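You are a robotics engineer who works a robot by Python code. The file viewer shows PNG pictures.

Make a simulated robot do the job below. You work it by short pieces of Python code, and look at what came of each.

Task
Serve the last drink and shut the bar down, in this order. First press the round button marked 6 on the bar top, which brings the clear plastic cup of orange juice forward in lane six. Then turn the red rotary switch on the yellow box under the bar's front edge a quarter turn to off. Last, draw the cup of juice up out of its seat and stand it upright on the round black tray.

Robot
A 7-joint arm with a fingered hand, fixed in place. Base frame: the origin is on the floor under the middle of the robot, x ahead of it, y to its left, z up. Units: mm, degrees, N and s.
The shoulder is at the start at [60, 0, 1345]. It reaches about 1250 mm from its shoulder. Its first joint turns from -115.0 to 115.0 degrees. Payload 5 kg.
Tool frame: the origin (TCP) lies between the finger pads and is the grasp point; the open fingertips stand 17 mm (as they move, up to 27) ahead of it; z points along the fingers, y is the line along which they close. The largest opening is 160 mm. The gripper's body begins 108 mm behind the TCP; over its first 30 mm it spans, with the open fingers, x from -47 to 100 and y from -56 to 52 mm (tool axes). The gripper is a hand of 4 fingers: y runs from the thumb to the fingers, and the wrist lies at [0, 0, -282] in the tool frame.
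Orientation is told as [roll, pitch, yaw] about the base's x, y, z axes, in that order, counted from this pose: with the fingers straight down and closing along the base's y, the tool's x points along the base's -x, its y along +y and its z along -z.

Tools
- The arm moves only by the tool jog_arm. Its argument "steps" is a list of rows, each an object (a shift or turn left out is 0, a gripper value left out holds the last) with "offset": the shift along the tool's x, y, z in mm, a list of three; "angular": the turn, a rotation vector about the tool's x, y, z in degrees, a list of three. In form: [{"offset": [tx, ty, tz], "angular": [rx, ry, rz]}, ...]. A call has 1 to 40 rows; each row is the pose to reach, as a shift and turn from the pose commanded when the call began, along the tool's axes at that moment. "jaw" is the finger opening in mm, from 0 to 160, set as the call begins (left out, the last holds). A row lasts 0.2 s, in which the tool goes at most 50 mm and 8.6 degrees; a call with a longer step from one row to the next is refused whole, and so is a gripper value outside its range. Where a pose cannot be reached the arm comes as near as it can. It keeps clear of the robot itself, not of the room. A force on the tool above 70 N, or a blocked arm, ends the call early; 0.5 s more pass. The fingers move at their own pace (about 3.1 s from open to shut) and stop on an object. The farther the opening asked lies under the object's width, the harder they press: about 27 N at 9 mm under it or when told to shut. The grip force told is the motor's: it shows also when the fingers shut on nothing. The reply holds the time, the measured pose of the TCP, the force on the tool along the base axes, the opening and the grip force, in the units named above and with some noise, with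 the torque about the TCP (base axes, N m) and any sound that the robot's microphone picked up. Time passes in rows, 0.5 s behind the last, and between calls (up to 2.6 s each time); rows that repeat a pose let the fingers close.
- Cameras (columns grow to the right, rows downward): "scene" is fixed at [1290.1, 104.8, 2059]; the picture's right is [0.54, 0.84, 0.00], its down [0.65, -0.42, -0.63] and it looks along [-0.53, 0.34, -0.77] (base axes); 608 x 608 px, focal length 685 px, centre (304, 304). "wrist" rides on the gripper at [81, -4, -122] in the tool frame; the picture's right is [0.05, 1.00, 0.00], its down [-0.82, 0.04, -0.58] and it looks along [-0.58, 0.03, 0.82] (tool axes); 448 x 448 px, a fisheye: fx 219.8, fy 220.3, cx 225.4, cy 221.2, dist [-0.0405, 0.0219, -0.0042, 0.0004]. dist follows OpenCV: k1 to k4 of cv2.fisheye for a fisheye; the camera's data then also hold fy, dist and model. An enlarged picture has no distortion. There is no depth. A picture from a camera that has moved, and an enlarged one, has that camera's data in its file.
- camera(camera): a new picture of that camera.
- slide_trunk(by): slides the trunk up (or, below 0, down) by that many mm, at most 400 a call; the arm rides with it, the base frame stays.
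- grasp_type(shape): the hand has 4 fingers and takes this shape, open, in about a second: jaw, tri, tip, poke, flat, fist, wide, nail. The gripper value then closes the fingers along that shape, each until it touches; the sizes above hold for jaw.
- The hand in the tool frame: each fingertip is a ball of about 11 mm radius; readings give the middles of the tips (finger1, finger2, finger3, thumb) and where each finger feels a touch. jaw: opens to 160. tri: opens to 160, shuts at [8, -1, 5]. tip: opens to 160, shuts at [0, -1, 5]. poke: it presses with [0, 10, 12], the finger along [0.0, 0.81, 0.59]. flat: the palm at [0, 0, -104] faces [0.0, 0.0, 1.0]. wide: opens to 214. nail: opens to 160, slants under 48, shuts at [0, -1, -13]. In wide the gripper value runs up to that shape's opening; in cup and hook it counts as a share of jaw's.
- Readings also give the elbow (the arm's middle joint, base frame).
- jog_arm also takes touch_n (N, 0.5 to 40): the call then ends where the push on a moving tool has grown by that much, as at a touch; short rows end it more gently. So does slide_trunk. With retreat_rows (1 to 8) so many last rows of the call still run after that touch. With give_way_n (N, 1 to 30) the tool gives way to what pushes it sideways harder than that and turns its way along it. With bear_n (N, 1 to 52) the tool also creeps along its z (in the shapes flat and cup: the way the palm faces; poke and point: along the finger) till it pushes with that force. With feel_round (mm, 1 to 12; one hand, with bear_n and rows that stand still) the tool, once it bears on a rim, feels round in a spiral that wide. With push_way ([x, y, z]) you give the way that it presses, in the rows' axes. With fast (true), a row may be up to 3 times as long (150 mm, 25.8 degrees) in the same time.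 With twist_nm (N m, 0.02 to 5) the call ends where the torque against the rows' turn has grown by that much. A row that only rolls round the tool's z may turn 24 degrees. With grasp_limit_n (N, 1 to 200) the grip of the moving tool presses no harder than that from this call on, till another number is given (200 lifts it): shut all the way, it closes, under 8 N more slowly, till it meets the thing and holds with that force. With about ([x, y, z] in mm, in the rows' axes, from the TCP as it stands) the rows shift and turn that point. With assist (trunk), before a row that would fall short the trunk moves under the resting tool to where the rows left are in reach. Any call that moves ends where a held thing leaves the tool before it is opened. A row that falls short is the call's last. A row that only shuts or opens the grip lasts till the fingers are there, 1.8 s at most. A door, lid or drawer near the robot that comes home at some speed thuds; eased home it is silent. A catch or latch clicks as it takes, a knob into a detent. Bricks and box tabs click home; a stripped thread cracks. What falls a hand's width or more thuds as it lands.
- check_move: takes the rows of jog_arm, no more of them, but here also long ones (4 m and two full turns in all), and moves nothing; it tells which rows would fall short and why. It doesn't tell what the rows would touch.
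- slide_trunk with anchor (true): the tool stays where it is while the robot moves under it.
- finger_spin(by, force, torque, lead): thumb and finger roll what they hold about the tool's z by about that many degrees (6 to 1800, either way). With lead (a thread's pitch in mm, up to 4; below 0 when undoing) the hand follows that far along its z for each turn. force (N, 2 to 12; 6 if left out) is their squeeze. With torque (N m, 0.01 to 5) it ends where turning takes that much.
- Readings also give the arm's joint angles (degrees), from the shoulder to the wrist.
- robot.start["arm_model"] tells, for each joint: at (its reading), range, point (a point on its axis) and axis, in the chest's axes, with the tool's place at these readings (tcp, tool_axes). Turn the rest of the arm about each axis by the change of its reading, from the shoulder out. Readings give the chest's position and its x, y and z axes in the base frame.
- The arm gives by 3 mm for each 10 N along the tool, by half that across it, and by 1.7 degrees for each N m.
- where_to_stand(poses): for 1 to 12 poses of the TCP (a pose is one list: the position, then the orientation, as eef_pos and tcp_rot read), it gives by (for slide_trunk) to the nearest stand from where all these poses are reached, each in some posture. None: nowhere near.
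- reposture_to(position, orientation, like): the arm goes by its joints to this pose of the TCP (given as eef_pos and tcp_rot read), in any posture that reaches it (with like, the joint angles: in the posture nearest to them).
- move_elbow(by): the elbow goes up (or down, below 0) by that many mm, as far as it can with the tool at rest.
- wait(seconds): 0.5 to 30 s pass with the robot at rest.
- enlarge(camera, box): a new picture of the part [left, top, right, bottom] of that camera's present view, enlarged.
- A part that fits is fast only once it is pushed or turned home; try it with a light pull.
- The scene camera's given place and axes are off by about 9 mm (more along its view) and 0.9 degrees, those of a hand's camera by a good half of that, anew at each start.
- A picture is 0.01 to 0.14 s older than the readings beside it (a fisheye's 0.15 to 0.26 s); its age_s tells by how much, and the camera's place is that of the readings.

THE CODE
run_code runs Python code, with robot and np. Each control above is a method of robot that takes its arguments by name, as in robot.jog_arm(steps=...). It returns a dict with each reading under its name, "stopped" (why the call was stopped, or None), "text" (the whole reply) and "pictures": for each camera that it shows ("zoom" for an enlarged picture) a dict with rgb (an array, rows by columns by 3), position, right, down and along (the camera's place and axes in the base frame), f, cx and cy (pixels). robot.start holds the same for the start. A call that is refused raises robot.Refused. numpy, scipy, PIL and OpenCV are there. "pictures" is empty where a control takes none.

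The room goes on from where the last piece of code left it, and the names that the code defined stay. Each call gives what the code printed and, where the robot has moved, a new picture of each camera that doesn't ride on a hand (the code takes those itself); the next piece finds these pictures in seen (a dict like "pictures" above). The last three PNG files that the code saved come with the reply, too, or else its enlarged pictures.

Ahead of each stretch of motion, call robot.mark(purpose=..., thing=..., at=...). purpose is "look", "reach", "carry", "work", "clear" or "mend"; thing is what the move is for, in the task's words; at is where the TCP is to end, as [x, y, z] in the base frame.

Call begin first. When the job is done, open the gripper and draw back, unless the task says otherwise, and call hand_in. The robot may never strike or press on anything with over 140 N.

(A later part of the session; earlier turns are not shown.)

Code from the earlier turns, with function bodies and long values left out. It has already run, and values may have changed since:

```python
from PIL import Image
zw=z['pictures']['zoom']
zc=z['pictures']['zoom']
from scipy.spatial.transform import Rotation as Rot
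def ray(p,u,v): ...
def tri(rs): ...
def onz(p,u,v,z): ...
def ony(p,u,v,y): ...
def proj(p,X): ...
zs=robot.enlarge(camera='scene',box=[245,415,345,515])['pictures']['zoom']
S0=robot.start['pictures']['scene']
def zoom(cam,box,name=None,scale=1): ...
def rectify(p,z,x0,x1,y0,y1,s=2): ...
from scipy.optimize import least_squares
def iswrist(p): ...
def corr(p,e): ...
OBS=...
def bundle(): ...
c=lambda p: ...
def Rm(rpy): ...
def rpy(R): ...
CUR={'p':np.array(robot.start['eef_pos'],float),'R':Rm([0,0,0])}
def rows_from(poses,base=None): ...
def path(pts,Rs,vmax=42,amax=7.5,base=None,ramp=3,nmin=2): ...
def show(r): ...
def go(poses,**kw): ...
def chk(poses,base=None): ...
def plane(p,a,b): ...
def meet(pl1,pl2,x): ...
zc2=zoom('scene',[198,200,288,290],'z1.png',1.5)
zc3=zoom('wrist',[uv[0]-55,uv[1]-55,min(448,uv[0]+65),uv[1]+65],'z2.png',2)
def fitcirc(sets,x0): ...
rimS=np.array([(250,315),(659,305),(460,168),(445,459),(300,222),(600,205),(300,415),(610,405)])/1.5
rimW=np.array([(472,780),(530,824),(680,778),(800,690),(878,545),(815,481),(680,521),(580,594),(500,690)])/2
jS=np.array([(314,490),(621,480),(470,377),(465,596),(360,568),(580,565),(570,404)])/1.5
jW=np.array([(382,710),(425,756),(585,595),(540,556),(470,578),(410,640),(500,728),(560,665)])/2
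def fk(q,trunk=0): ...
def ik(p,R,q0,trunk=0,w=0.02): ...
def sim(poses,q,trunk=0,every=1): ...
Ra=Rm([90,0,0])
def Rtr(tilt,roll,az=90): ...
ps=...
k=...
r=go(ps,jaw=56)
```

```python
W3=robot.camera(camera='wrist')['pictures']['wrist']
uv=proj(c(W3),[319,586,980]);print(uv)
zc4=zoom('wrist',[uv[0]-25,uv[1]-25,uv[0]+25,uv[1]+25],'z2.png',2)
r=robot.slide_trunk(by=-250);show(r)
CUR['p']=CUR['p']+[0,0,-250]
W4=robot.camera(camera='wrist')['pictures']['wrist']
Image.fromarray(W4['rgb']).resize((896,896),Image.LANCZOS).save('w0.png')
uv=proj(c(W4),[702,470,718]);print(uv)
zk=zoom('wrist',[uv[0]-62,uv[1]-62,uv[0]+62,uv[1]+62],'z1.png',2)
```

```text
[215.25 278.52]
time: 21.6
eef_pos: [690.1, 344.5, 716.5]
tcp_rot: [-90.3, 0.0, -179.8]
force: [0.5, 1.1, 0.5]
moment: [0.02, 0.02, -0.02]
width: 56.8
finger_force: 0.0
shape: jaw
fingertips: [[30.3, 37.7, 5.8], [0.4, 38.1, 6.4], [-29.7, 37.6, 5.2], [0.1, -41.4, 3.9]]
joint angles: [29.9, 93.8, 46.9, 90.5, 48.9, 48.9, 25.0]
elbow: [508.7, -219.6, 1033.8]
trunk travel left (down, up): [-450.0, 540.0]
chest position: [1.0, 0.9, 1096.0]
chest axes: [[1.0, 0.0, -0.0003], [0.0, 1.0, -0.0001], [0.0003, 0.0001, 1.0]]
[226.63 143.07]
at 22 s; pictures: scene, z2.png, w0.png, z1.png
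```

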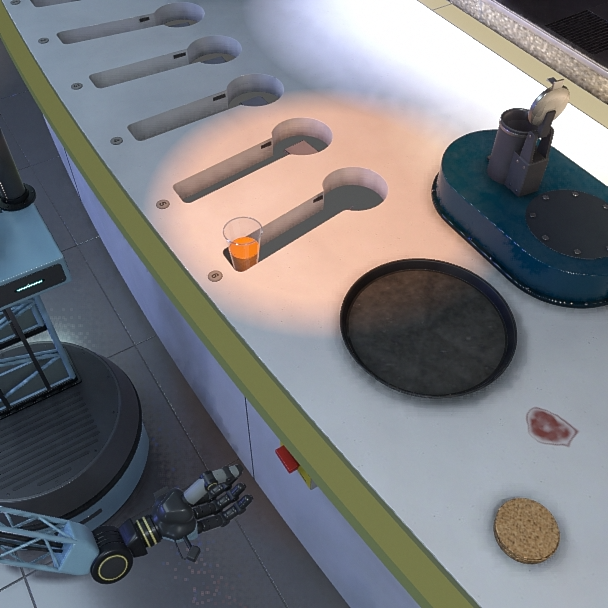

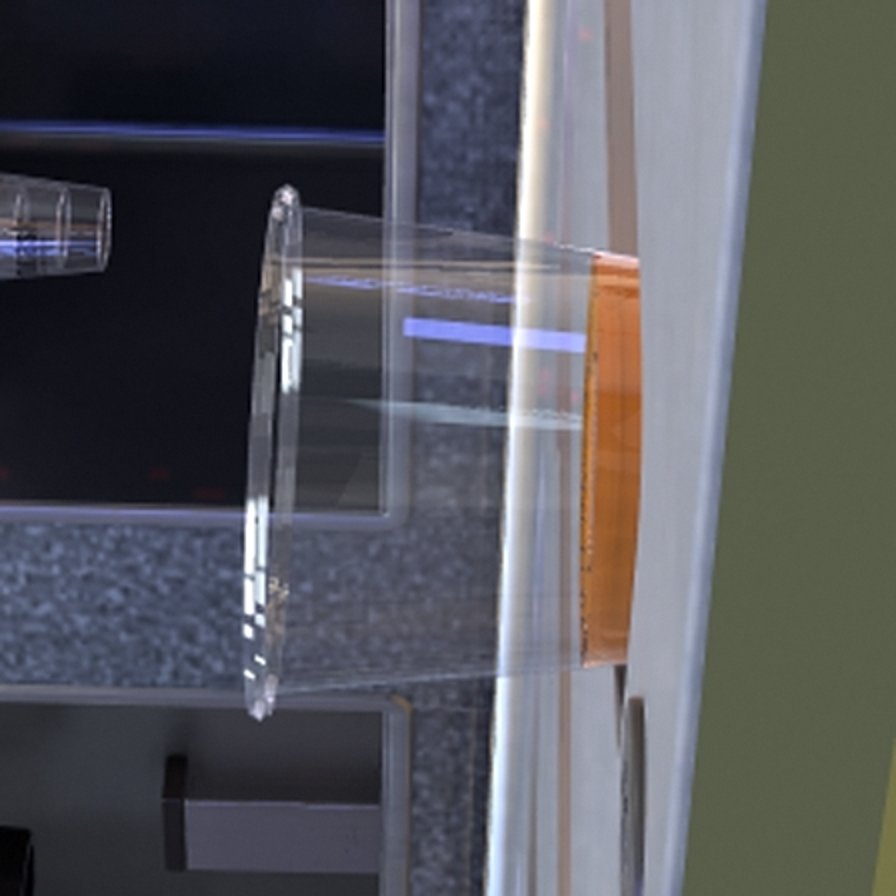

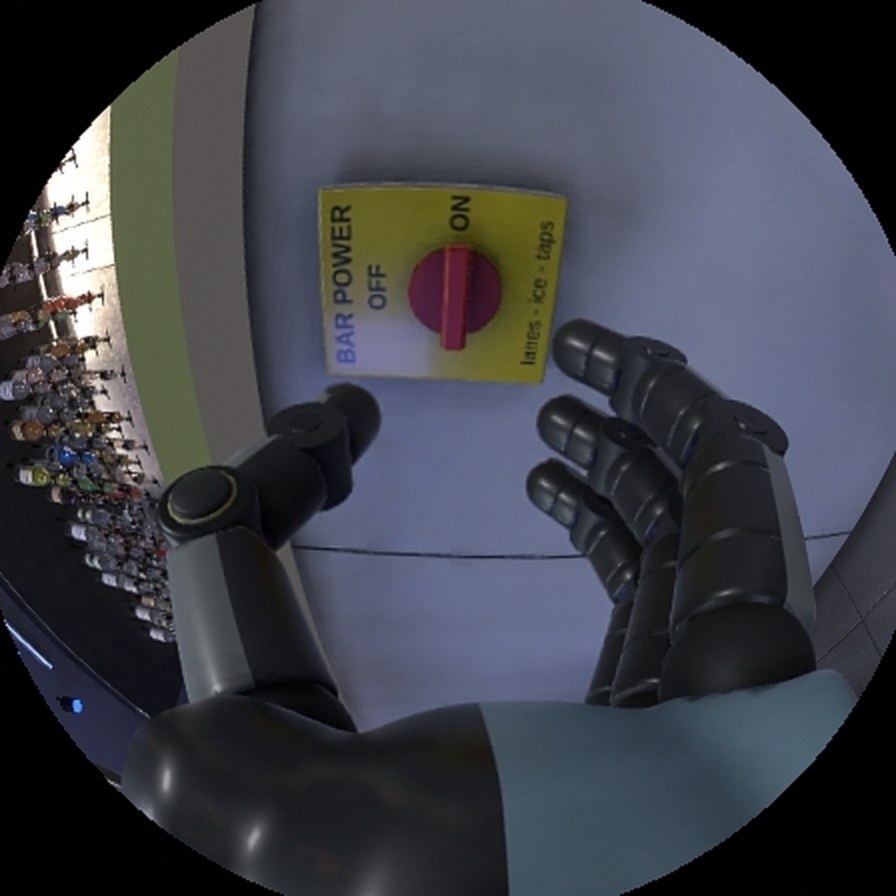

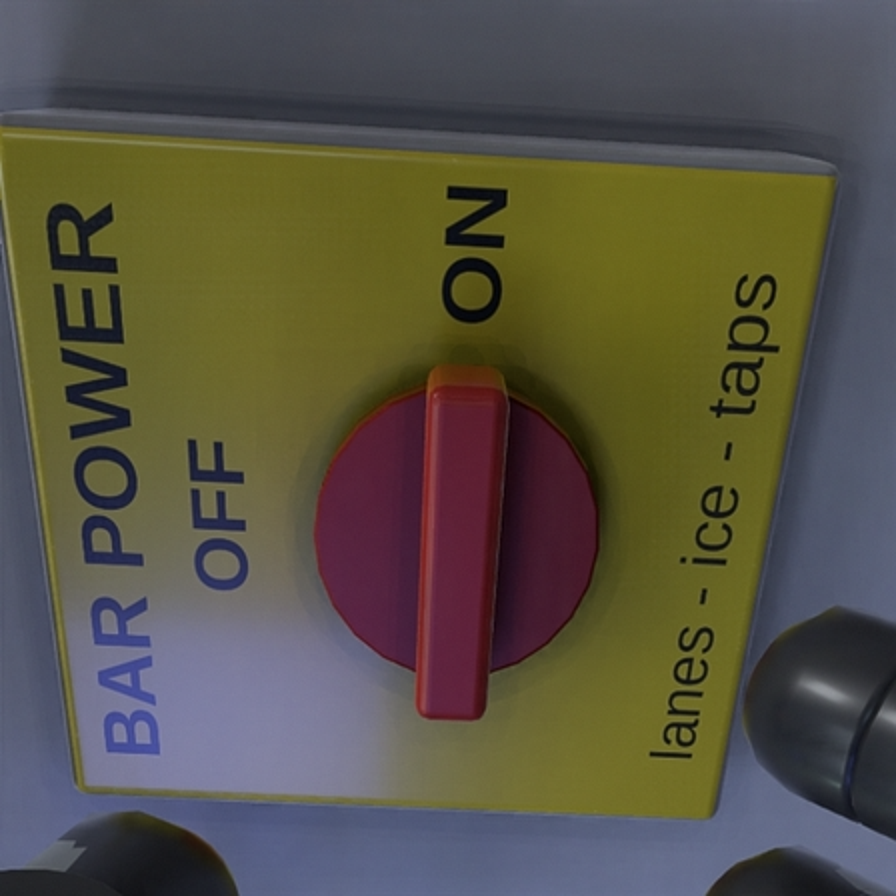

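```python
OBS['p1'].append((zk,836/2,176/2,.15))
OBS['p2']=[(zw,430/3,537/3,.1),(zk,715/2,817/2,.15)]
OBS['p3']=[(zw,533/3,1137/3,.1),(zk,1/2,130/2,.3)]
OBS['h1']=[(zs,184,222,.05),(zw,375/3,700/3,.15),(zk,484/2,718/2,.2)]
OBS['h2']=[(zs,270,355,.05),(zw,287/3,936/3,.15),(zk,507/2,391/2,.2)]
OBS['h3']=[(zs,187,209,.05),(zw,390/3,697/3,.15),(zk,418/2,716/2,.2)]
OBS['h4']=[(zs,274,338,.05),(zw,300/3,943/3,.15),(zk,430/2,389/2,.2)]
OBS['h5']=[(zs,324,312,.05),(zw,385/3,945/3,.15),(zk,429/2,367/2,.2)]
OBS['btn'].append((zc4,630/2,790/2,.3))
E,P=bundle()
hc=np.mean([P[k] for k in ('h1','h2','h3','h4')],0);print('handle front centre',hc)
yd=P['h5'][1]
for uv in [(315,530),(599,535),(418,668),(490,673),(428,388),(508,398)]: print(ony(c(zk),uv[0]/2,uv[1]/2,yd))
```

```text
cost 11.361153692109497 e [ 0.37  0.14 -0.35 13.21 -3.1  13.07 -0.34 -0.16  0.18 -1.25 -0.43 -5.7 ] sd [0.15 0.14 0.21 3.47 3.65 4.3  0.17 0.2  0.12 1.74 1.67 1.75]
h1 [670.96 449.04 710.82] [1.14 2.3  1.73]
h2 [729.85 448.64 710.76] [1.01 2.39 1.7 ]
p1 [761.84 480.92 653.85] [0.89 2.58 1.81]
sA [1036.5   881.28  944.37] [2.16 3.95 3.67]
sB [1048.98  842.55  944.39] [2.1  3.78 3.57]
f1 [300.64 403.47  -0.02] [3.1  3.26 0.5 ]
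f2 [ 298.58 -203.26   -0.  ] [4.15 3.78 0.5 ]
seam [431.14 496.64  94.51] [3.86 3.82 8.78]
t3 [ 762.89  159.96 1226.97] [1.31 1.29 1.4 ]
btn [353.76 493.62 952.01] [0.83 1.5  1.81]
t1b [ 317.92  502.68 1069.73] [1.45 1.41 1.45]
t3b [ 377.69  502.4  1070.41] [1.4  1.34 1.41]
p2 [635.18 481.47 653.28] [1.36 2.83 1.94]
p3 [761.67 481.72 799.51] [1.18 2.59 1.97]
h3 [671.4  448.32 723.29] [1.12 2.26 1.7 ]
h4 [729.82 448.84 723.45] [1.   2.35 1.68]
h5 [729.87 469.52 723.84] [1.01 2.4  1.71]
handle front centre [700.51 448.71 717.08]
[699.75 469.52 744.92]
[701.43 469.52 689.57]
[672.72 469.52 723.89]
[672.35 469.52 708.89]
[726.17 469.52 723.95]
[725.18 469.52 709.19]
at 22 s; pictures: none, as the robot has not moved
```

```python
CUR['p']=np.array(r['eef_pos'],float)
RB=Rtr(90,90)
robot.mark(purpose='reach',thing='red rotary switch',at=[688,451,716])
r=go(path([[688.5,451,716]],[RB],vmax=25,ramp=2),jaw=32)
W5=robot.camera(camera='wrist')['pictures']['wrist']
Image.fromarray(W5['rgb']).resize((896,896),Image.LANCZOS).save('w0.png')
uv=proj(c(W5),[700,460,717]);print(uv)
zk2=zoom('wrist',[uv[0]-62,uv[1]-62,uv[0]+62,uv[1]+62],'z1.png',2)
for n in ('h1','h2','h3','h4','h5'): print(n,proj(c(zk2),P[n])*2)
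zs2=zoom('scene',[235,415,335,515],'z2.png')
```

```text
time: 23.4
eef_pos: [685.1, 451.4, 714.8]
tcp_rot: [-90.3, 0.1, -179.8]
force: [-0.2, 0.2, 0.8]
moment: [-0.01, 0.04, -0.04]
width: 32.2
finger_force: 0.0
shape: jaw
fingertips: [[29.8, 26.4, 6.4], [-0.4, 25.9, 5.9], [-31.0, 27.5, 6.4], [0.0, -27.6, 4.3]]
joint angles: [22.3, 97.5, 51.7, 87.7, 52.5, 42.4, 22.9]
elbow: [528.7, -153.5, 1002.9]
joints allow a turn about the tool's z of: [160.0, -80.0]
trunk travel left (down, up): [-450.0, 540.0]
chest position: [0.8, 0.9, 1096.0]
chest axes: [[1.0, -0.0001, -0.0001], [0.0001, 1.0, -0.0001], [0.0001, 0.0001, 1.0]]
[230.26 187.09]
h1 [484.4  760.68]
h2 [538.19 236.31]
h3 [373.21 756.94]
h4 [393.62 228.59]
h5 [392.83 161.86]
at 23 s; pictures: scene, w0.png, z1.png, z2.png
```

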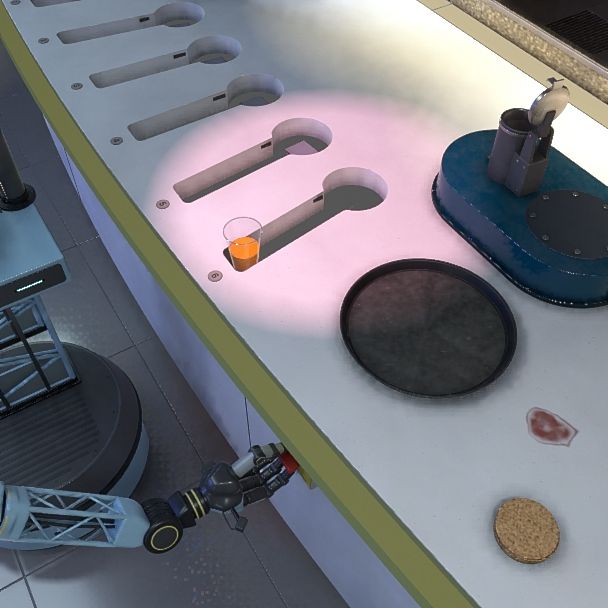

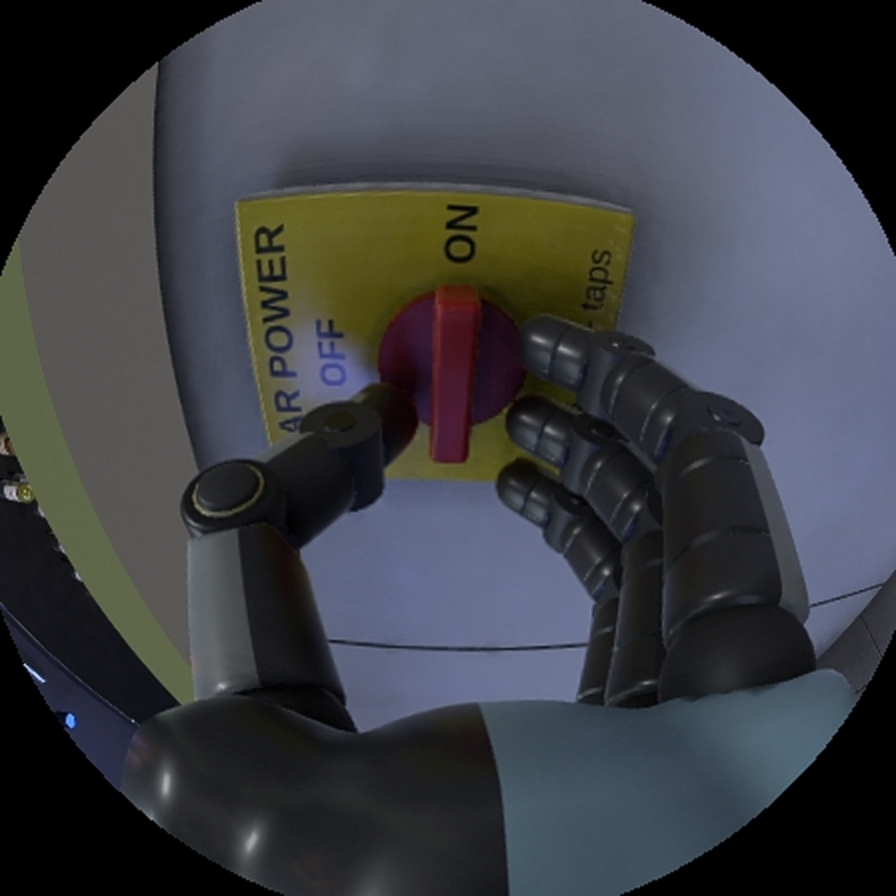

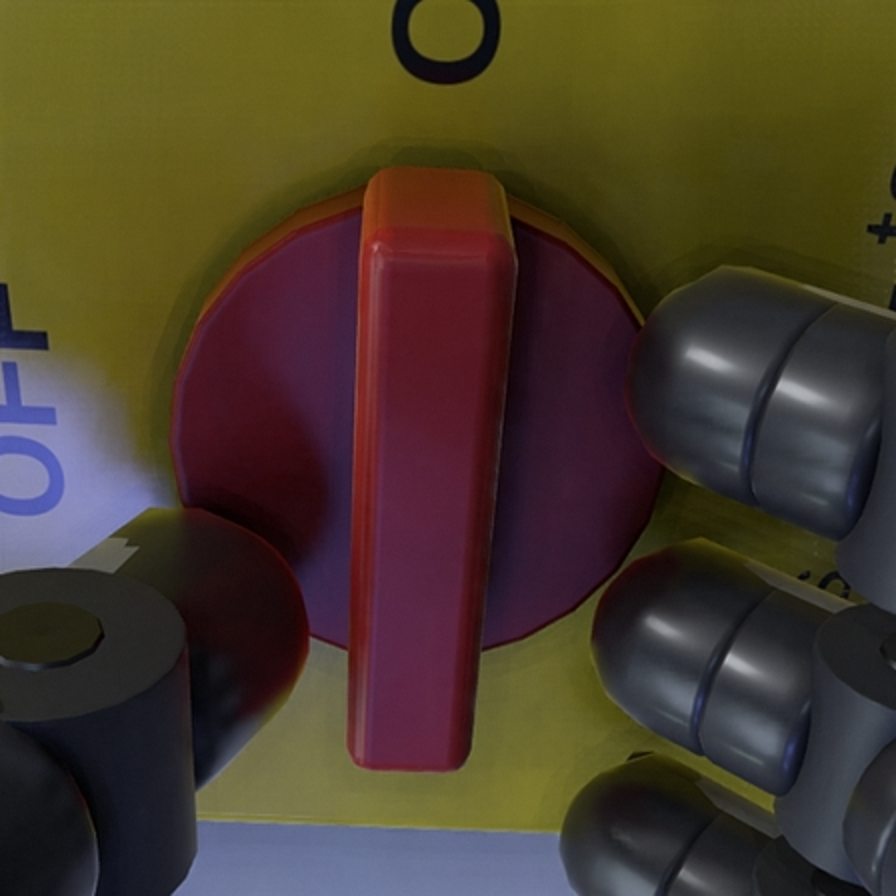

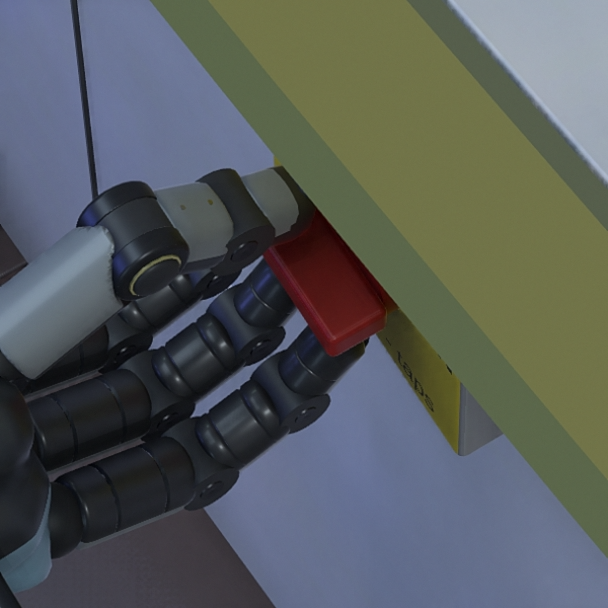

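```python
OBS['h1'].append((zk2,469/2,768/2,.25));OBS['h2'].append((zk2,513/2,240/2,.25));OBS['h3'].append((zk2,350/2,764/2,.25));OBS['h4'].append((zk2,368/2,236/2,.25));OBS['h5'].append((zk2,370/2,172/2,.25))
E,P=bundle()
hc=np.mean([P[k] for k in ('h1','h2','h3','h4')],0);print('handle front centre',hc)
def turnposes(p0,R0_,ax,angs):
    out=[]
    for a in angs:
        Q=Rot.from_rotvec([0,-np.radians(a),0]).as_matrix()
        out.append((ax+Q@(p0-ax),Q@R0_))
    return out
ax=np.array([hc[0],451,hc[2]])
tp=turnposes(CUR['p'],RB,ax,np.arange(6,103,6))
chk(tp)
```

```text
cost 19.98822005347626 e [ 0.23  0.1  -0.   14.29 -5.48 11.72 -0.28 -0.54  0.13  0.78  0.09 -6.5 ] sd [0.14 0.14 0.18 3.29 3.5  4.23 0.15 0.17 0.11 1.66 1.42 1.63]
h1 [671.74 446.26 711.28] [1.05 2.04 1.6 ]
h2 [730.39 445.58 711.42] [0.91 2.21 1.59]
p1 [762.2  477.45 654.12] [0.86 2.37 1.77]
sA [1038.61  879.86  940.21] [2.08 3.89 3.5 ]
sB [1050.95  840.97  940.47] [2.03 3.71 3.41]
f1 [300.49 398.55  -0.02] [2.8 3.  0.5]
f2 [ 294.71 -208.92    0.01] [3.69 3.47 0.5 ]
seam [431.43 491.73  94.03] [3.66 3.58 8.8 ]
t3 [ 762.44  159.84 1227.34] [1.3  1.29 1.39]
btn [353.84 494.07 952.14] [0.79 1.49 1.67]
t1b [ 317.96  502.78 1069.74] [1.45 1.41 1.45]
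t3b [ 377.77  502.54 1070.39] [1.4  1.34 1.41]
p2 [636.41 478.49 653.86] [1.23 2.67 1.89]
p3 [762.29 479.33 798.8 ] [1.16 2.48 1.94]
h3 [672.27 445.41 724.13] [1.04 2.   1.58]
h4 [730.22 445.69 723.96] [0.92 2.16 1.57]
h5 [730.11 466.25 724.43] [0.91 2.21 1.58]
handle front centre [701.15 445.73 717.7 ]
every row is in reach
fingertips at the last pose, as now bent (base frame): [[723.0, 457.0, 741.0], [729.0, 457.0, 712.0], [735.0, 457.0, 682.0], [676.0, 455.0, 700.0]]
at 23 s; pictures: scene
```

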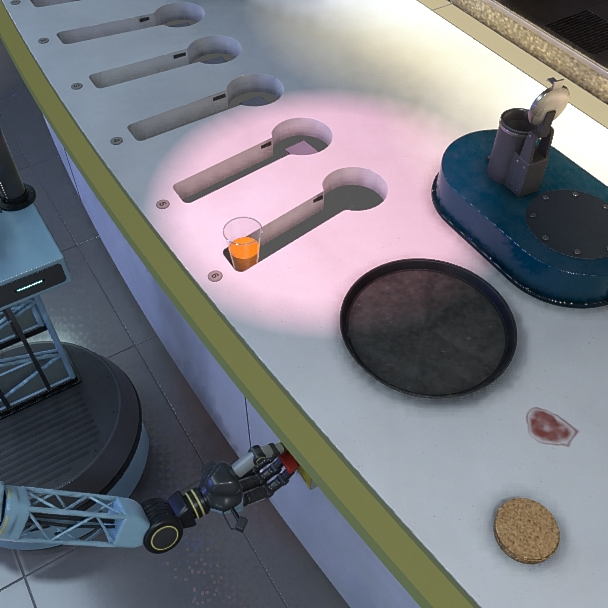

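```python
robot.mark(purpose='work',thing='red rotary switch',at=[701,451,704])
pg=CUR['p']+[2,-0.4,2.5]
r=go([(pg,RB)]*3,jaw=0)
zk3=zoom('wrist',[168,125,292,249],'z1.png',2)
```

```text
time: 24.5
eef_pos: [687.2, 449.9, 719.3]
tcp_rot: [-90.3, 0.0, -179.8]
force: [-0.1, 0.1, 0.6]
mean force: [-0.17, 0.12, 0.36]
moment: [-0.01, 0.01, -0.02]
width: 12.3
finger_force: 0.0
shape: jaw
fingertips: [[29.3, 16.4, 6.0], [-0.7, 16.5, 6.0], [-29.8, 13.7, 5.9], [-0.1, -20.3, 3.6]]
touch: [-, -, -, [-0.5, -7.4, 3.7]]
joint angles: [22.4, 97.3, 51.8, 87.8, 52.6, 42.4, 23.1]
elbow: [528.8, -159.7, 1005.6]
joints allow a turn about the tool's z of: [160.0, -80.0]
trunk travel left (down, up): [-450.0, 540.0]
chest position: [0.8, 0.8, 1096.0]
chest axes: [[1.0, 0.0, -0.0001], [0.0, 1.0, 0.0], [0.0001, 0.0, 1.0]]
at 25 s; pictures: scene, z1.png
```

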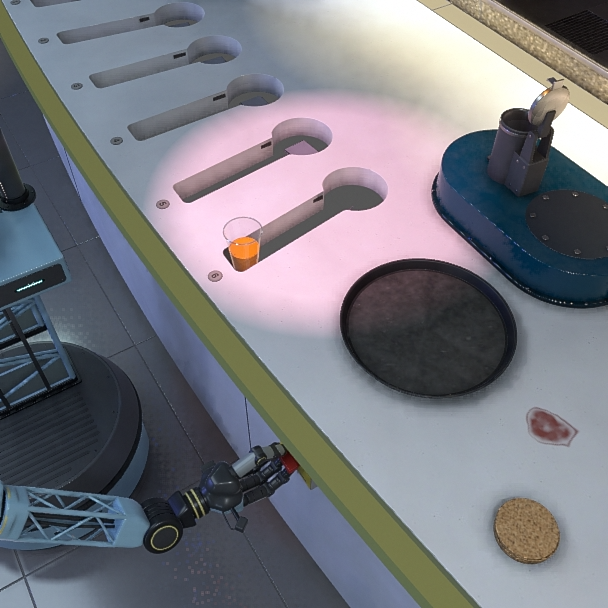

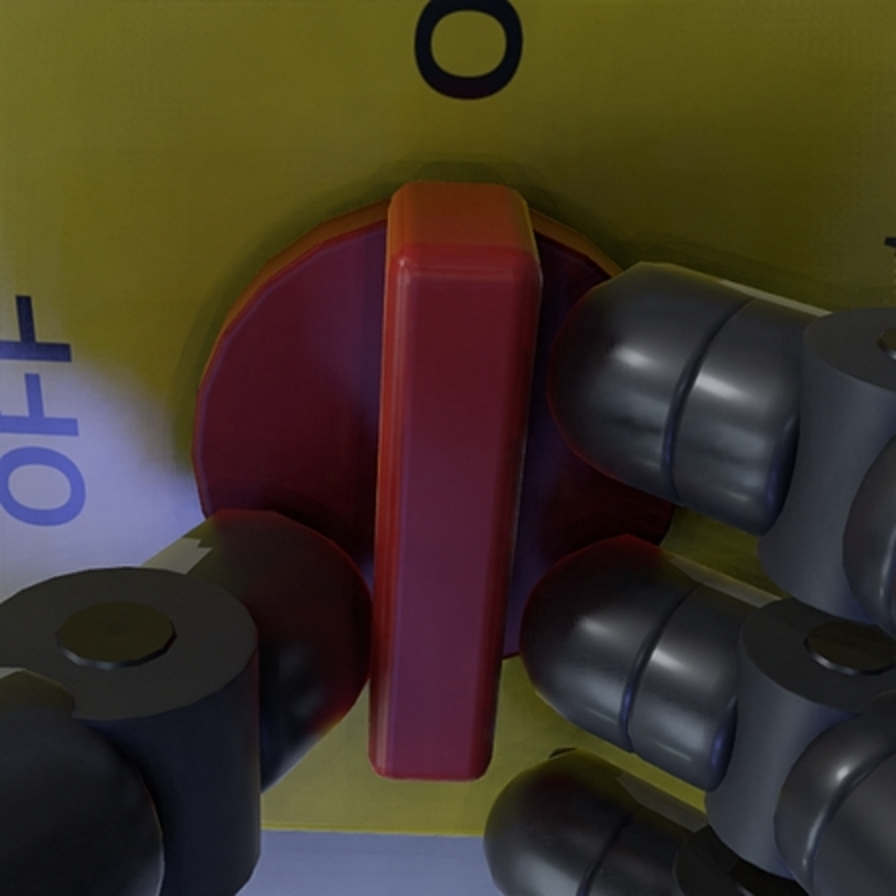

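```python
ax=CUR['p']+np.array([13.8,0,0.3])
pstart=CUR['p'].copy()
angs=[1,3,7,12,18,24,30,36,42,48,54,60,66,72,77,81,84,87,89,91,92]
r=go(turnposes(pstart,RB,ax,angs),twist_nm=1.3)
W6=robot.camera(camera='wrist')['pictures']['wrist']
Image.fromarray(W6['rgb']).resize((896,896),Image.LANCZOS).save('w0.png')
zs2=zoom('scene',[235,415,335,515],'z2.png')
```

```text
time: 29.1
eef_pos: [700.7, 449.5, 706.2]
tcp_rot: [86.0, 88.7, -3.9]
force: [-7.2, -1.2, 5.2]
moment: [-0.02, 0.45, -0.01]
width: 9.0
finger_force: 27.1
shape: jaw
fingertips: [[29.5, 13.7, 5.9], [-0.1, 14.0, 5.7], [-30.0, -2.4, 1.1], [-0.1, -17.4, 2.8]]
touch: [[31.6, 5.6, 5.7], [-0.1, 6.4, 6.2], -, [0.4, -8.3, 3.2]]
joint angles: [27.6, 107.6, 63.7, 84.7, 27.3, 35.6, -51.5]
elbow: [493.8, -184.8, 925.3]
joints allow a turn about the tool's z of: [250.0, 0.0]
trunk travel left (down, up): [-450.0, 540.0]
chest position: [-1.5, 0.4, 1093.2]
chest axes: [[1.0, 0.0, 0.0004], [0.0, 1.0, 0.0001], [-0.0004, -0.0001, 1.0]]
heard: click
at 29 s; pictures: scene, w0.png, z2.png
```

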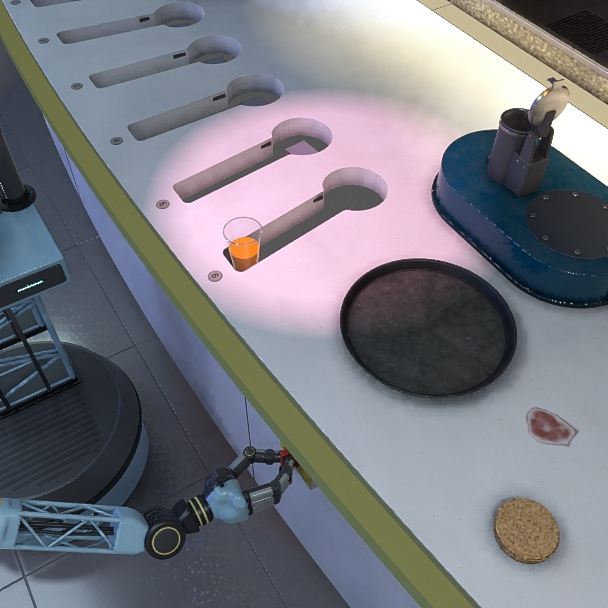

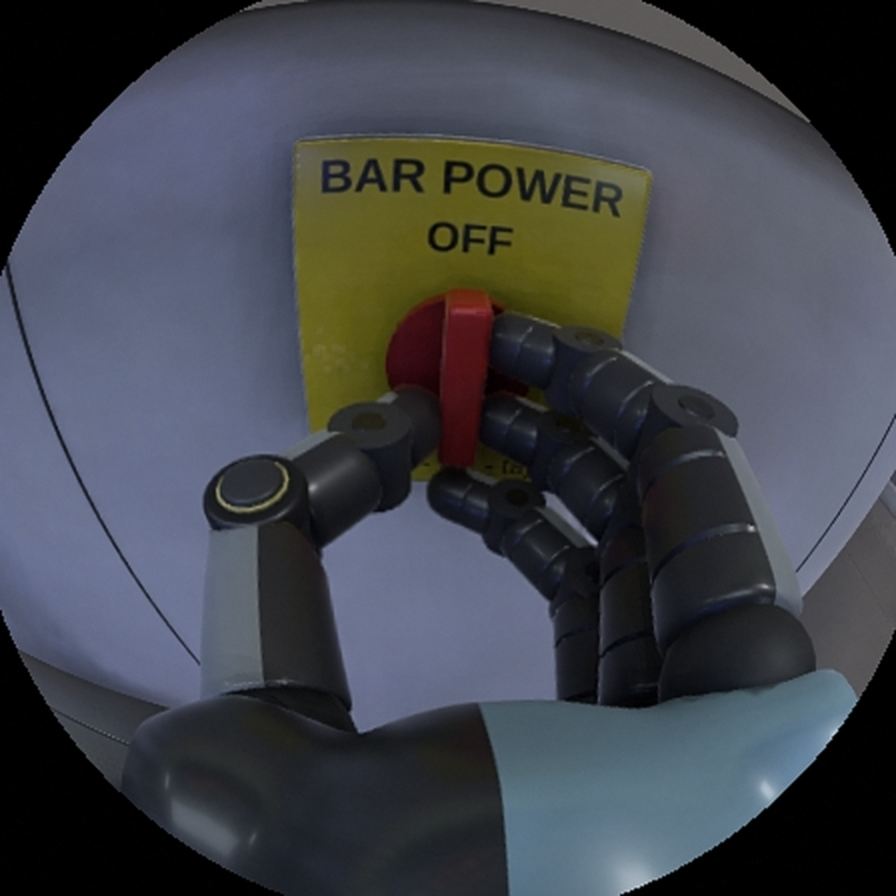

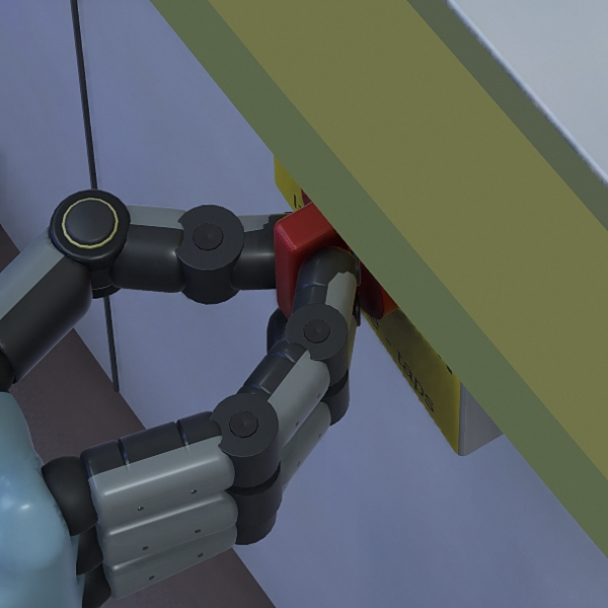

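```python
print('rim',fitcirc([(zc2,rimS),(zc3,rimW)],[330,590,1020,45]))
print('juice',fitcirc([(zc2,jS),(zc3,jW)],[330,590,970,35]))
for nm,uv in dict(rimA=(287,185),rimB=(259,720),wallA=(303,208),wallB=(276,694),jA=(595,252),jB=(583,667),topA=(640,258),topB=(628,663)).items():
    o,d=ray(c(zc4),uv[0]/2,uv[1]/2);C=np.array([319.5,586]);t=((C-o[:2])@d[:2])/(d[:2]@d[:2]);X=o+t*d;print(nm,X,np.linalg.norm(X[:2]-C))
ztr=zoom('scene',[330,230,530,430],'z1.png',1.5)
for n,(u,v) in dict(slotA=(446/2,505/2),slotB=(478/2,545/2),slotC=(640/2,385/2),slotD=(680/2,424/2)).items(): print(n,onz(c(S0),u,v,948))
# cup bottom from the picture at the back of the lane
def fitz(p,pts,z,x0):
    f=lambda x:[np.hypot(*(onz(c(p),u,v,z)[:2]-x[:2]))-x[2] for u,v in pts]
    return least_squares(f,x0).x
cb=fitz(zc,[(139,210),(367,197),(255,122),(245,286),(175,265),(330,262)],1008,[280,860,44]);print(cb)
for z in (885,890,895,900,905,910):
    print(z,[round(float(np.hypot(*(onz(c(zc),u,v,z)[:2]-cb[:2]))),1) for u,v in [(203,413),(222,432),(255,441),(330,412)]])
```

```text
rim (array([ 318.28,  586.42, 1009.07,   43.82]), np.float64(0.6307233969072709))
juice (array([317.65, 586.03, 954.88,  33.48]), np.float64(0.7462259797206243))
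rimA [ 347.    615.37 1012.87] 40.23052329320614
rimB [ 293.2   547.89 1012.2 ] 46.29955061309481
wallA [ 344.27  612.79 1009.96] 36.48613884547594
wallB [ 295.29  551.44 1009.71] 42.19193077230457
jA [340.29 608.93 959.93] 30.949846130450368
jB [298.35 556.45 959.48] 36.337274218028256
topA [339.78 608.42 952.22] 30.226869759175468
topB [298.82 557.19 952.07] 35.467127306115884
slotA [297.88 542.4  948.  ]
slotB [369.59 543.23 948.  ]
slotC [246.74 835.02 948.  ]
slotD [329.31 836.92 948.  ]
[267.38 865.86  46.51]
885 [21.0, 8.0, 6.4, 40.6]
890 [17.7, 7.7, 9.2, 38.4]
895 [15.8, 10.7, 13.7, 36.9]
900 [15.6, 15.0, 18.7, 36.1]
905 [17.2, 19.9, 23.8, 36.1]
910 [20.2, 25.0, 29.1, 37.0]
at 29 s; pictures: z1.png
```

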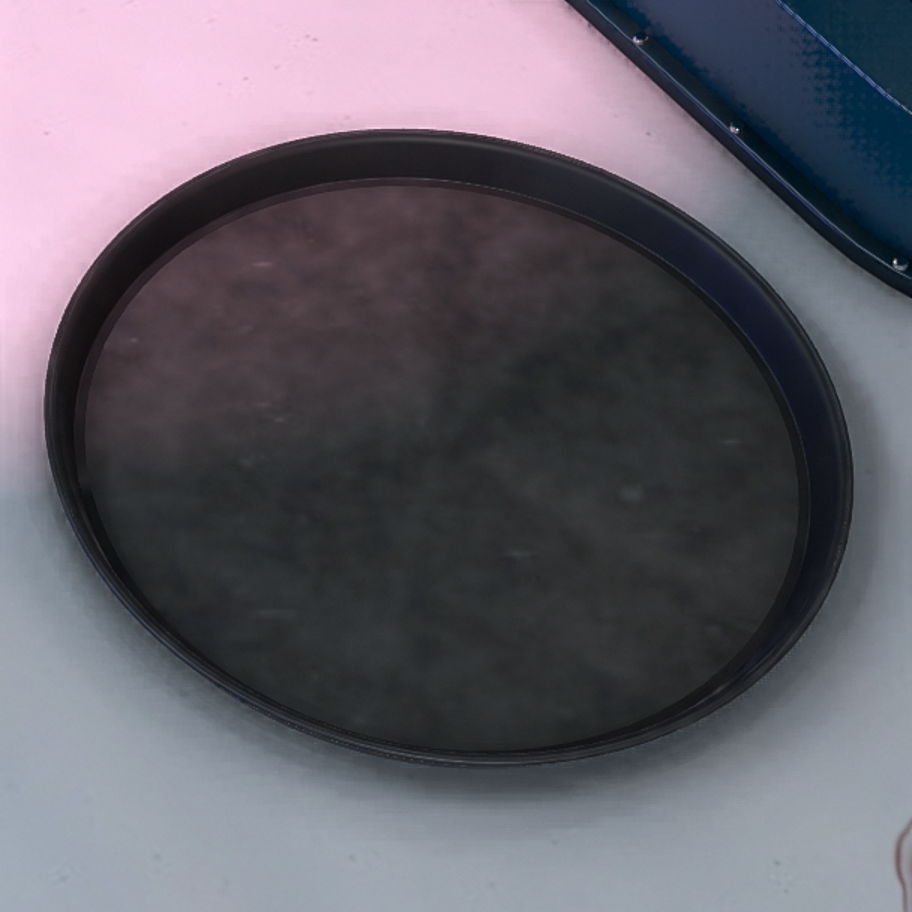

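```python
rimT=np.array([(44,410),(853,480),(400,128),(470,767),(150,207),(700,220),(200,677),(740,690)])/1.5
flT=np.array([(76,420),(808,490),(400,178),(180,245),(680,265),(765,365)])/1.5
for z in (970,975,980): print(z,fitz(ztr,rimT,z,[700,800,170]))
print(fitz(ztr,flT,952,[700,800,160]))
TR=280
def up(ps,dz): return [(np.array(p)+[0,0,dz],R) for p,R in ps]
p_now=CUR['p'].copy()
Rout=Rtr(90,10)
back=[(p_now,CUR['R'])]*3+path([[700,400,708],[690,335,715]],[Rtr(90,0),Rout],vmax=30,ramp=2)
chk(back)
for tilt,az in ((22,58),):
    Rg=Rtr(tilt,0,az)
    base={'p':back[-1][0]+[0,0,TR],'R':Rout}
    ps=path([[600,380,1060],[440,480,1095],[300,556,1075]],[Rtr(70,6,82),Rtr(42,2,68),Rg],base=base)
    rest=[(np.array(p,float),Rg) for p in ([318,586,988],[318,586,1090],[500,690,1090],[680,765,1070],[680,765,1030])]
    chk([back[-1]]+up(ps+rest,-TR))
    q=sim(ps+rest,r['joint angles'],-250+TR,2)
```

```text
970 [708.68 788.16 176.63]
975 [711.36 785.09 175.81]
980 [714.03 782.02 175.  ]
[708.53 788.81 161.03]
every row is in reach
fingertips at the last pose, as now bent (base frame): [[707.0, 341.0, 743.0], [702.0, 341.0, 713.0], [681.0, 336.0, 686.0], [670.0, 338.0, 719.0]]
every row is in reach
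fingertips at the last pose, as now bent (base frame): [[706.0, 783.0, 756.0], [691.0, 759.0, 745.0], [662.0, 743.0, 738.0], [663.0, 775.0, 748.0]]
[ 683.  338. 1001.] [ 38. 101.  57.  93.  30.  39. -43.] err 0.0 elbow [ 465. -269. 1259.] wrist [ 680.   56. 1009.]
[ 648.  355. 1032.] [ 40.  96.  59. 106.  32.  23. -44.] err 0.0 elbow [ 459. -291. 1301.] wrist [ 630.   78. 1079.]
[ 586.  388. 1065.] [ 41.  93.  66. 122.  34.  -5. -43.] err 0.0 elbow [ 461. -295. 1333.] wrist [ 546.  131. 1173.]
[ 521.  429. 1084.] [ 34.  91.  72. 132.  36. -30. -34.] err 0.0 elbow [ 495. -245. 1355.] wrist [ 464.  202. 1243.]
[ 455.  471. 1095.] [ 21.  86.  77. 136.  43. -51. -23.] err 0.0 elbow [ 540. -139. 1396.] wrist [ 386.  286. 1295.]
[ 386.  510. 1092.] [  7.  83.  79. 135.  54. -65. -14.] err 0.0 elbow [ 557.  -17. 1425.] wrist [ 319.  367. 1325.]
[ 326.  543. 1082.] [ -5.  83.  81. 130.  64. -72.  -8.] err 0.0 elbow [ 550.   84. 1431.] wrist [ 266.  437. 1336.]
[ 300.  556. 1075.] [ -9.  83.  81. 128.  68. -75.  -6.] err 0.0 elbow [ 542.  124. 1429.] wrist [ 244.  466. 1336.]
[ 318.  586. 1090.] [-11.  83.  82. 123.  70. -75. -10.] err 0.0 elbow [ 538.  134. 1434.] wrist [ 262.  496. 1351.]
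[ 680.  765. 1070.] [-22.  91.  86.  58.  82. -66. -65.] err 0.0 elbow [ 505.  229. 1363.] wrist [ 624.  675. 1331.]
[ 680.  765. 1030.] [-23.  93.  85.  57.  81. -63. -65.] err 0.0 elbow [ 503.  232. 1342.] wrist [ 624.  675. 1291.]
at 29 s; pictures: scene
```

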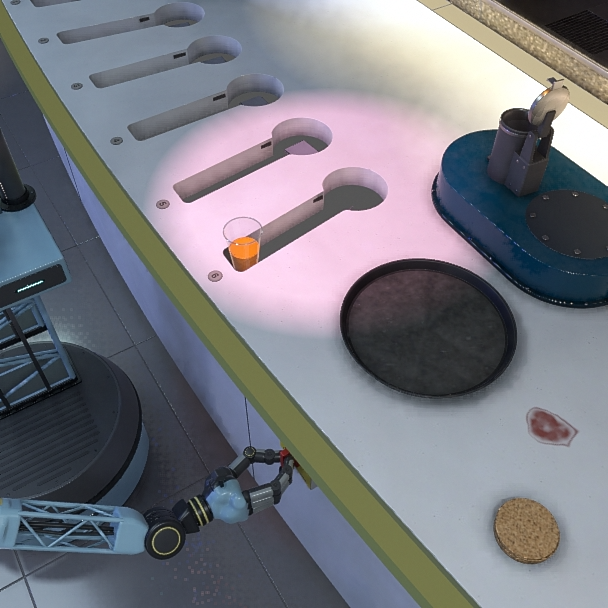

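```python
robot.mark(purpose='clear',thing='red rotary switch',at=[690,335,715])
r=go(back,jaw=122)
W7=robot.camera(camera='wrist')['pictures']['wrist']
uv=proj(c(W7),[701,460,718]);print(uv)
zk4=zoom('wrist',[uv[0]-62,uv[1]-62,uv[0]+62,uv[1]+62],'z1.png',2)
for uv in [(0,0)]:
    pass
print([proj(c(zk4),[701+dx,446,718+dz])*2 for dx,dz in ((-6.5,29.5),(6.5,29.5),(-6.5,-29.5),(6.5,-29.5))])
```

```text
time: 34.7
eef_pos: [686.2, 336.7, 714.3]
tcp_rot: [-90.4, 79.9, 179.8]
force: [-0.2, 0.5, 0.6]
moment: [0.01, -0.01, 0.0]
width: 121.5
finger_force: 0.1
shape: jaw
fingertips: [[30.3, 71.3, 7.7], [-0.6, 71.1, 7.7], [-30.7, 70.9, 6.5], [-0.7, -74.0, 4.1]]
joint angles: [37.3, 102.1, 57.2, 91.0, 29.0, 41.8, -42.1]
elbow: [465.6, -263.4, 967.2]
joints allow a turn about the tool's z of: [240.0, -20.0]
trunk travel left (down, up): [-449.0, 541.0]
chest position: [-1.1, 0.5, 1094.2]
chest axes: [[1.0, 0.0001, -0.0001], [-0.0001, 1.0, 0.0], [0.0001, 0.0, 1.0]]
[240.13 154.09]
[array([377.41, 376.91]), array([453.01, 366.49]), array([411.28, 690.08]), array([477. , 682.4])]
at 35 s; pictures: scene, z1.png
```

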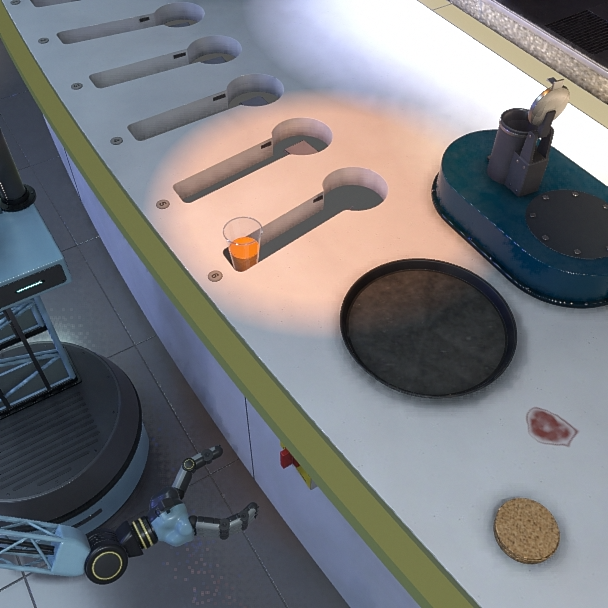

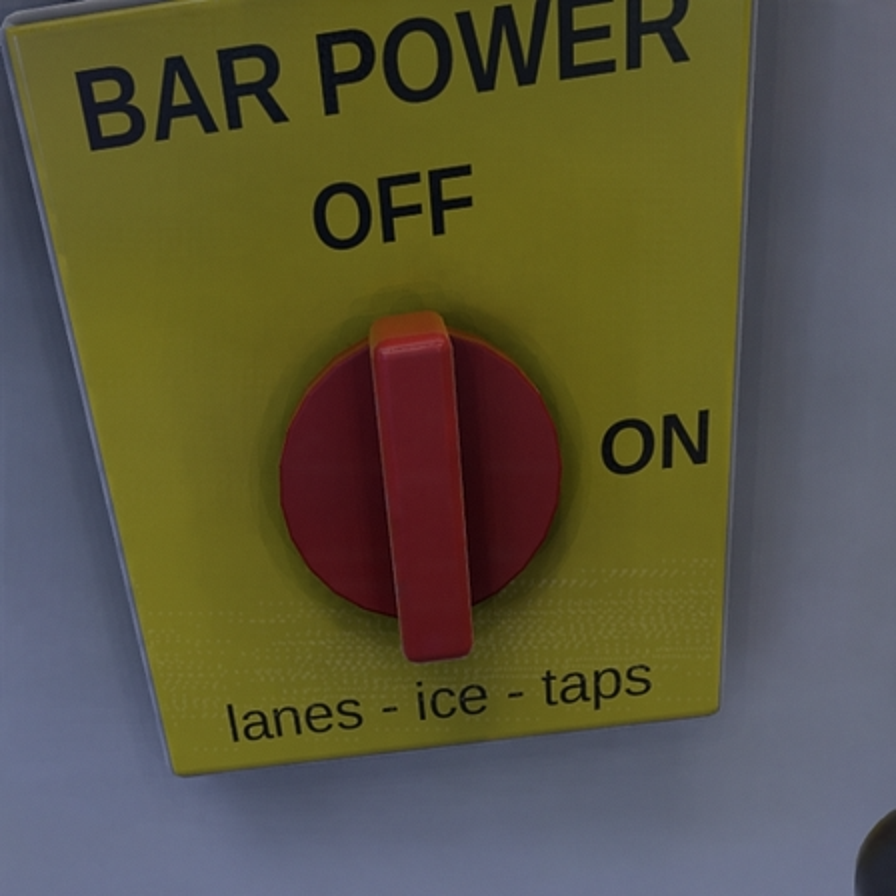

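```python
OBS['p1'].append((zk4,719/2,714/2,.15));OBS['p2'].append((zk4,173/2,775/2,.15))
OBS['p4']=[(zk,76/2,790/2,.15),(zk4,7/2,28/2,.2)]
E,P=bundle()
print('rim',fitcirc([(zc2,rimS),(zc3,rimW)],[330,590,1020,45]))
Rg=Rtr(22,0,58)
robot.mark(purpose='reach',thing='clear plastic cup of orange juice',at=[300,557,1062])
r=robot.slide_trunk(by=TR);show(r)
CUR['p']=np.array(r['eef_pos'],float)
ps=path([[600,380,1055],[440,475,1090],[300,557,1062]],[Rtr(70,6,82),Rtr(42,2,68),Rg])
k=chk(ps+[(np.array(p,float),Rg) for p in ([318,586,988],[318,586,1090],[500,690,1090],[700,780,1070],[700,780,1030])])
assert 'every row' in k['text']
r=go(ps)
W8=robot.camera(camera='wrist')['pictures']['wrist']
Image.fromarray(W8['rgb']).resize((896,896),Image.LANCZOS).save('w0.png')
uv=proj(c(W8),[318,586,1000]);print(uv)
zc5=zoom('wrist',[uv[0]-75,uv[1]-75,uv[0]+75,uv[1]+75],'z1.png',2)
zc6=zoom('scene',[180,170,300,290],'z2.png',1.5)
```

```text
cost 25.553081345331464 e [ 0.26 -0.03 -0.11 15.06 -5.41 15.39 -0.19 -0.32  0.03 -2.35  2.37 -7.22] sd [0.14 0.13 0.17 3.25 3.48 4.06 0.15 0.14 0.11 0.86 1.11 1.3 ]
h1 [670.4  444.77 713.6 ] [0.94 1.44 0.78]
h2 [728.99 444.33 713.94] [0.79 1.64 0.76]
p1 [761.03 476.65 656.87] [0.71 1.64 0.84]
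sA [1035.58  876.53  944.16] [1.82 3.24 3.11]
sB [1047.98  837.91  944.35] [1.78 3.08 3.02]
f1 [297.86 397.31  -0.02] [2.64 2.6  0.5 ]
f2 [ 294.06 -209.99    0.02] [3.56 3.01 0.5 ]
seam [429.39 490.34  96.11] [3.59 3.07 8.61]
t3 [ 762.57  159.72 1227.57] [1.3  1.25 1.39]
btn [354.68 491.63 954.42] [0.74 0.71 1.33]
t1b [ 317.84  502.52 1069.75] [1.45 1.41 1.45]
t3b [ 377.51  502.05 1070.44] [1.4  1.32 1.41]
p2 [634.43 478.33 656.  ] [0.87 2.05 1.05]
p3 [761.16 477.82 801.39] [1.1  1.91 1.43]
h3 [670.94 443.89 726.47] [0.92 1.4  0.77]
h4 [728.8  444.4  726.53] [0.79 1.58 0.75]
h5 [728.74 464.98 726.95] [0.78 1.63 0.77]
p4 [635.18 476.49 803.27] [1.42 3.65 1.12]
rim (array([ 319.01,  583.41, 1011.53,   43.74]), np.float64(0.5756999597782975))
time: 39.0
eef_pos: [685.5, 335.7, 993.4]
tcp_rot: [-90.4, 79.9, 179.8]
force: [0.9, 0.0, 0.0]
moment: [0.01, 0.0, 0.0]
width: 121.5
finger_force: 0.1
shape: jaw
fingertips: [[30.3, 71.3, 7.7], [-0.6, 71.1, 7.7], [-30.7, 70.9, 6.5], [-0.7, -74.0, 4.1]]
joint angles: [37.3, 102.2, 57.2, 90.9, 28.9, 41.9, -42.1]
elbow: [465.9, -261.3, 1245.8]
trunk travel left (down, up): [-729.0, 261.0]
chest position: [-1.1, 0.4, 1373.9]
chest axes: [[1.0, 0.0, -0.0001], [0.0, 1.0, -0.0001], [0.0001, 0.0001, 1.0]]
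every row is in reach
fingertips at the last pose, as now bent (base frame): [[777.0, 769.0, 1036.0], [763.0, 745.0, 1025.0], [748.0, 722.0, 1014.0], [639.0, 821.0, 1028.0]]
time: 42.4
eef_pos: [300.9, 557.5, 1063.6]
tcp_rot: [-0.2, 21.9, -121.9]
force: [0.6, 0.8, 0.2]
moment: [0.0, 0.0, 0.04]
width: 122.3
finger_force: 0.2
shape: jaw
fingertips: [[30.3, 71.3, 7.7], [-0.6, 71.1, 7.7], [-30.7, 70.9, 6.5], [-0.7, -74.0, 4.1]]
joint angles: [-9.1, 89.3, 81.9, 127.0, 63.7, -79.1, -8.3]
elbow: [543.8, 117.6, 1384.3]
joints allow a turn about the tool's z of: [110.0, -350.0]
trunk travel left (down, up): [-729.0, 261.0]
chest position: [-0.2, -0.3, 1383.3]
chest axes: [[1.0, 0.0, -0.0001], [0.0, 1.0, -0.0001], [0.0001, 0.0001, 1.0]]
[231.42 164.31]
at 42 s; pictures: scene, w0.png, z1.png, z2.png
```

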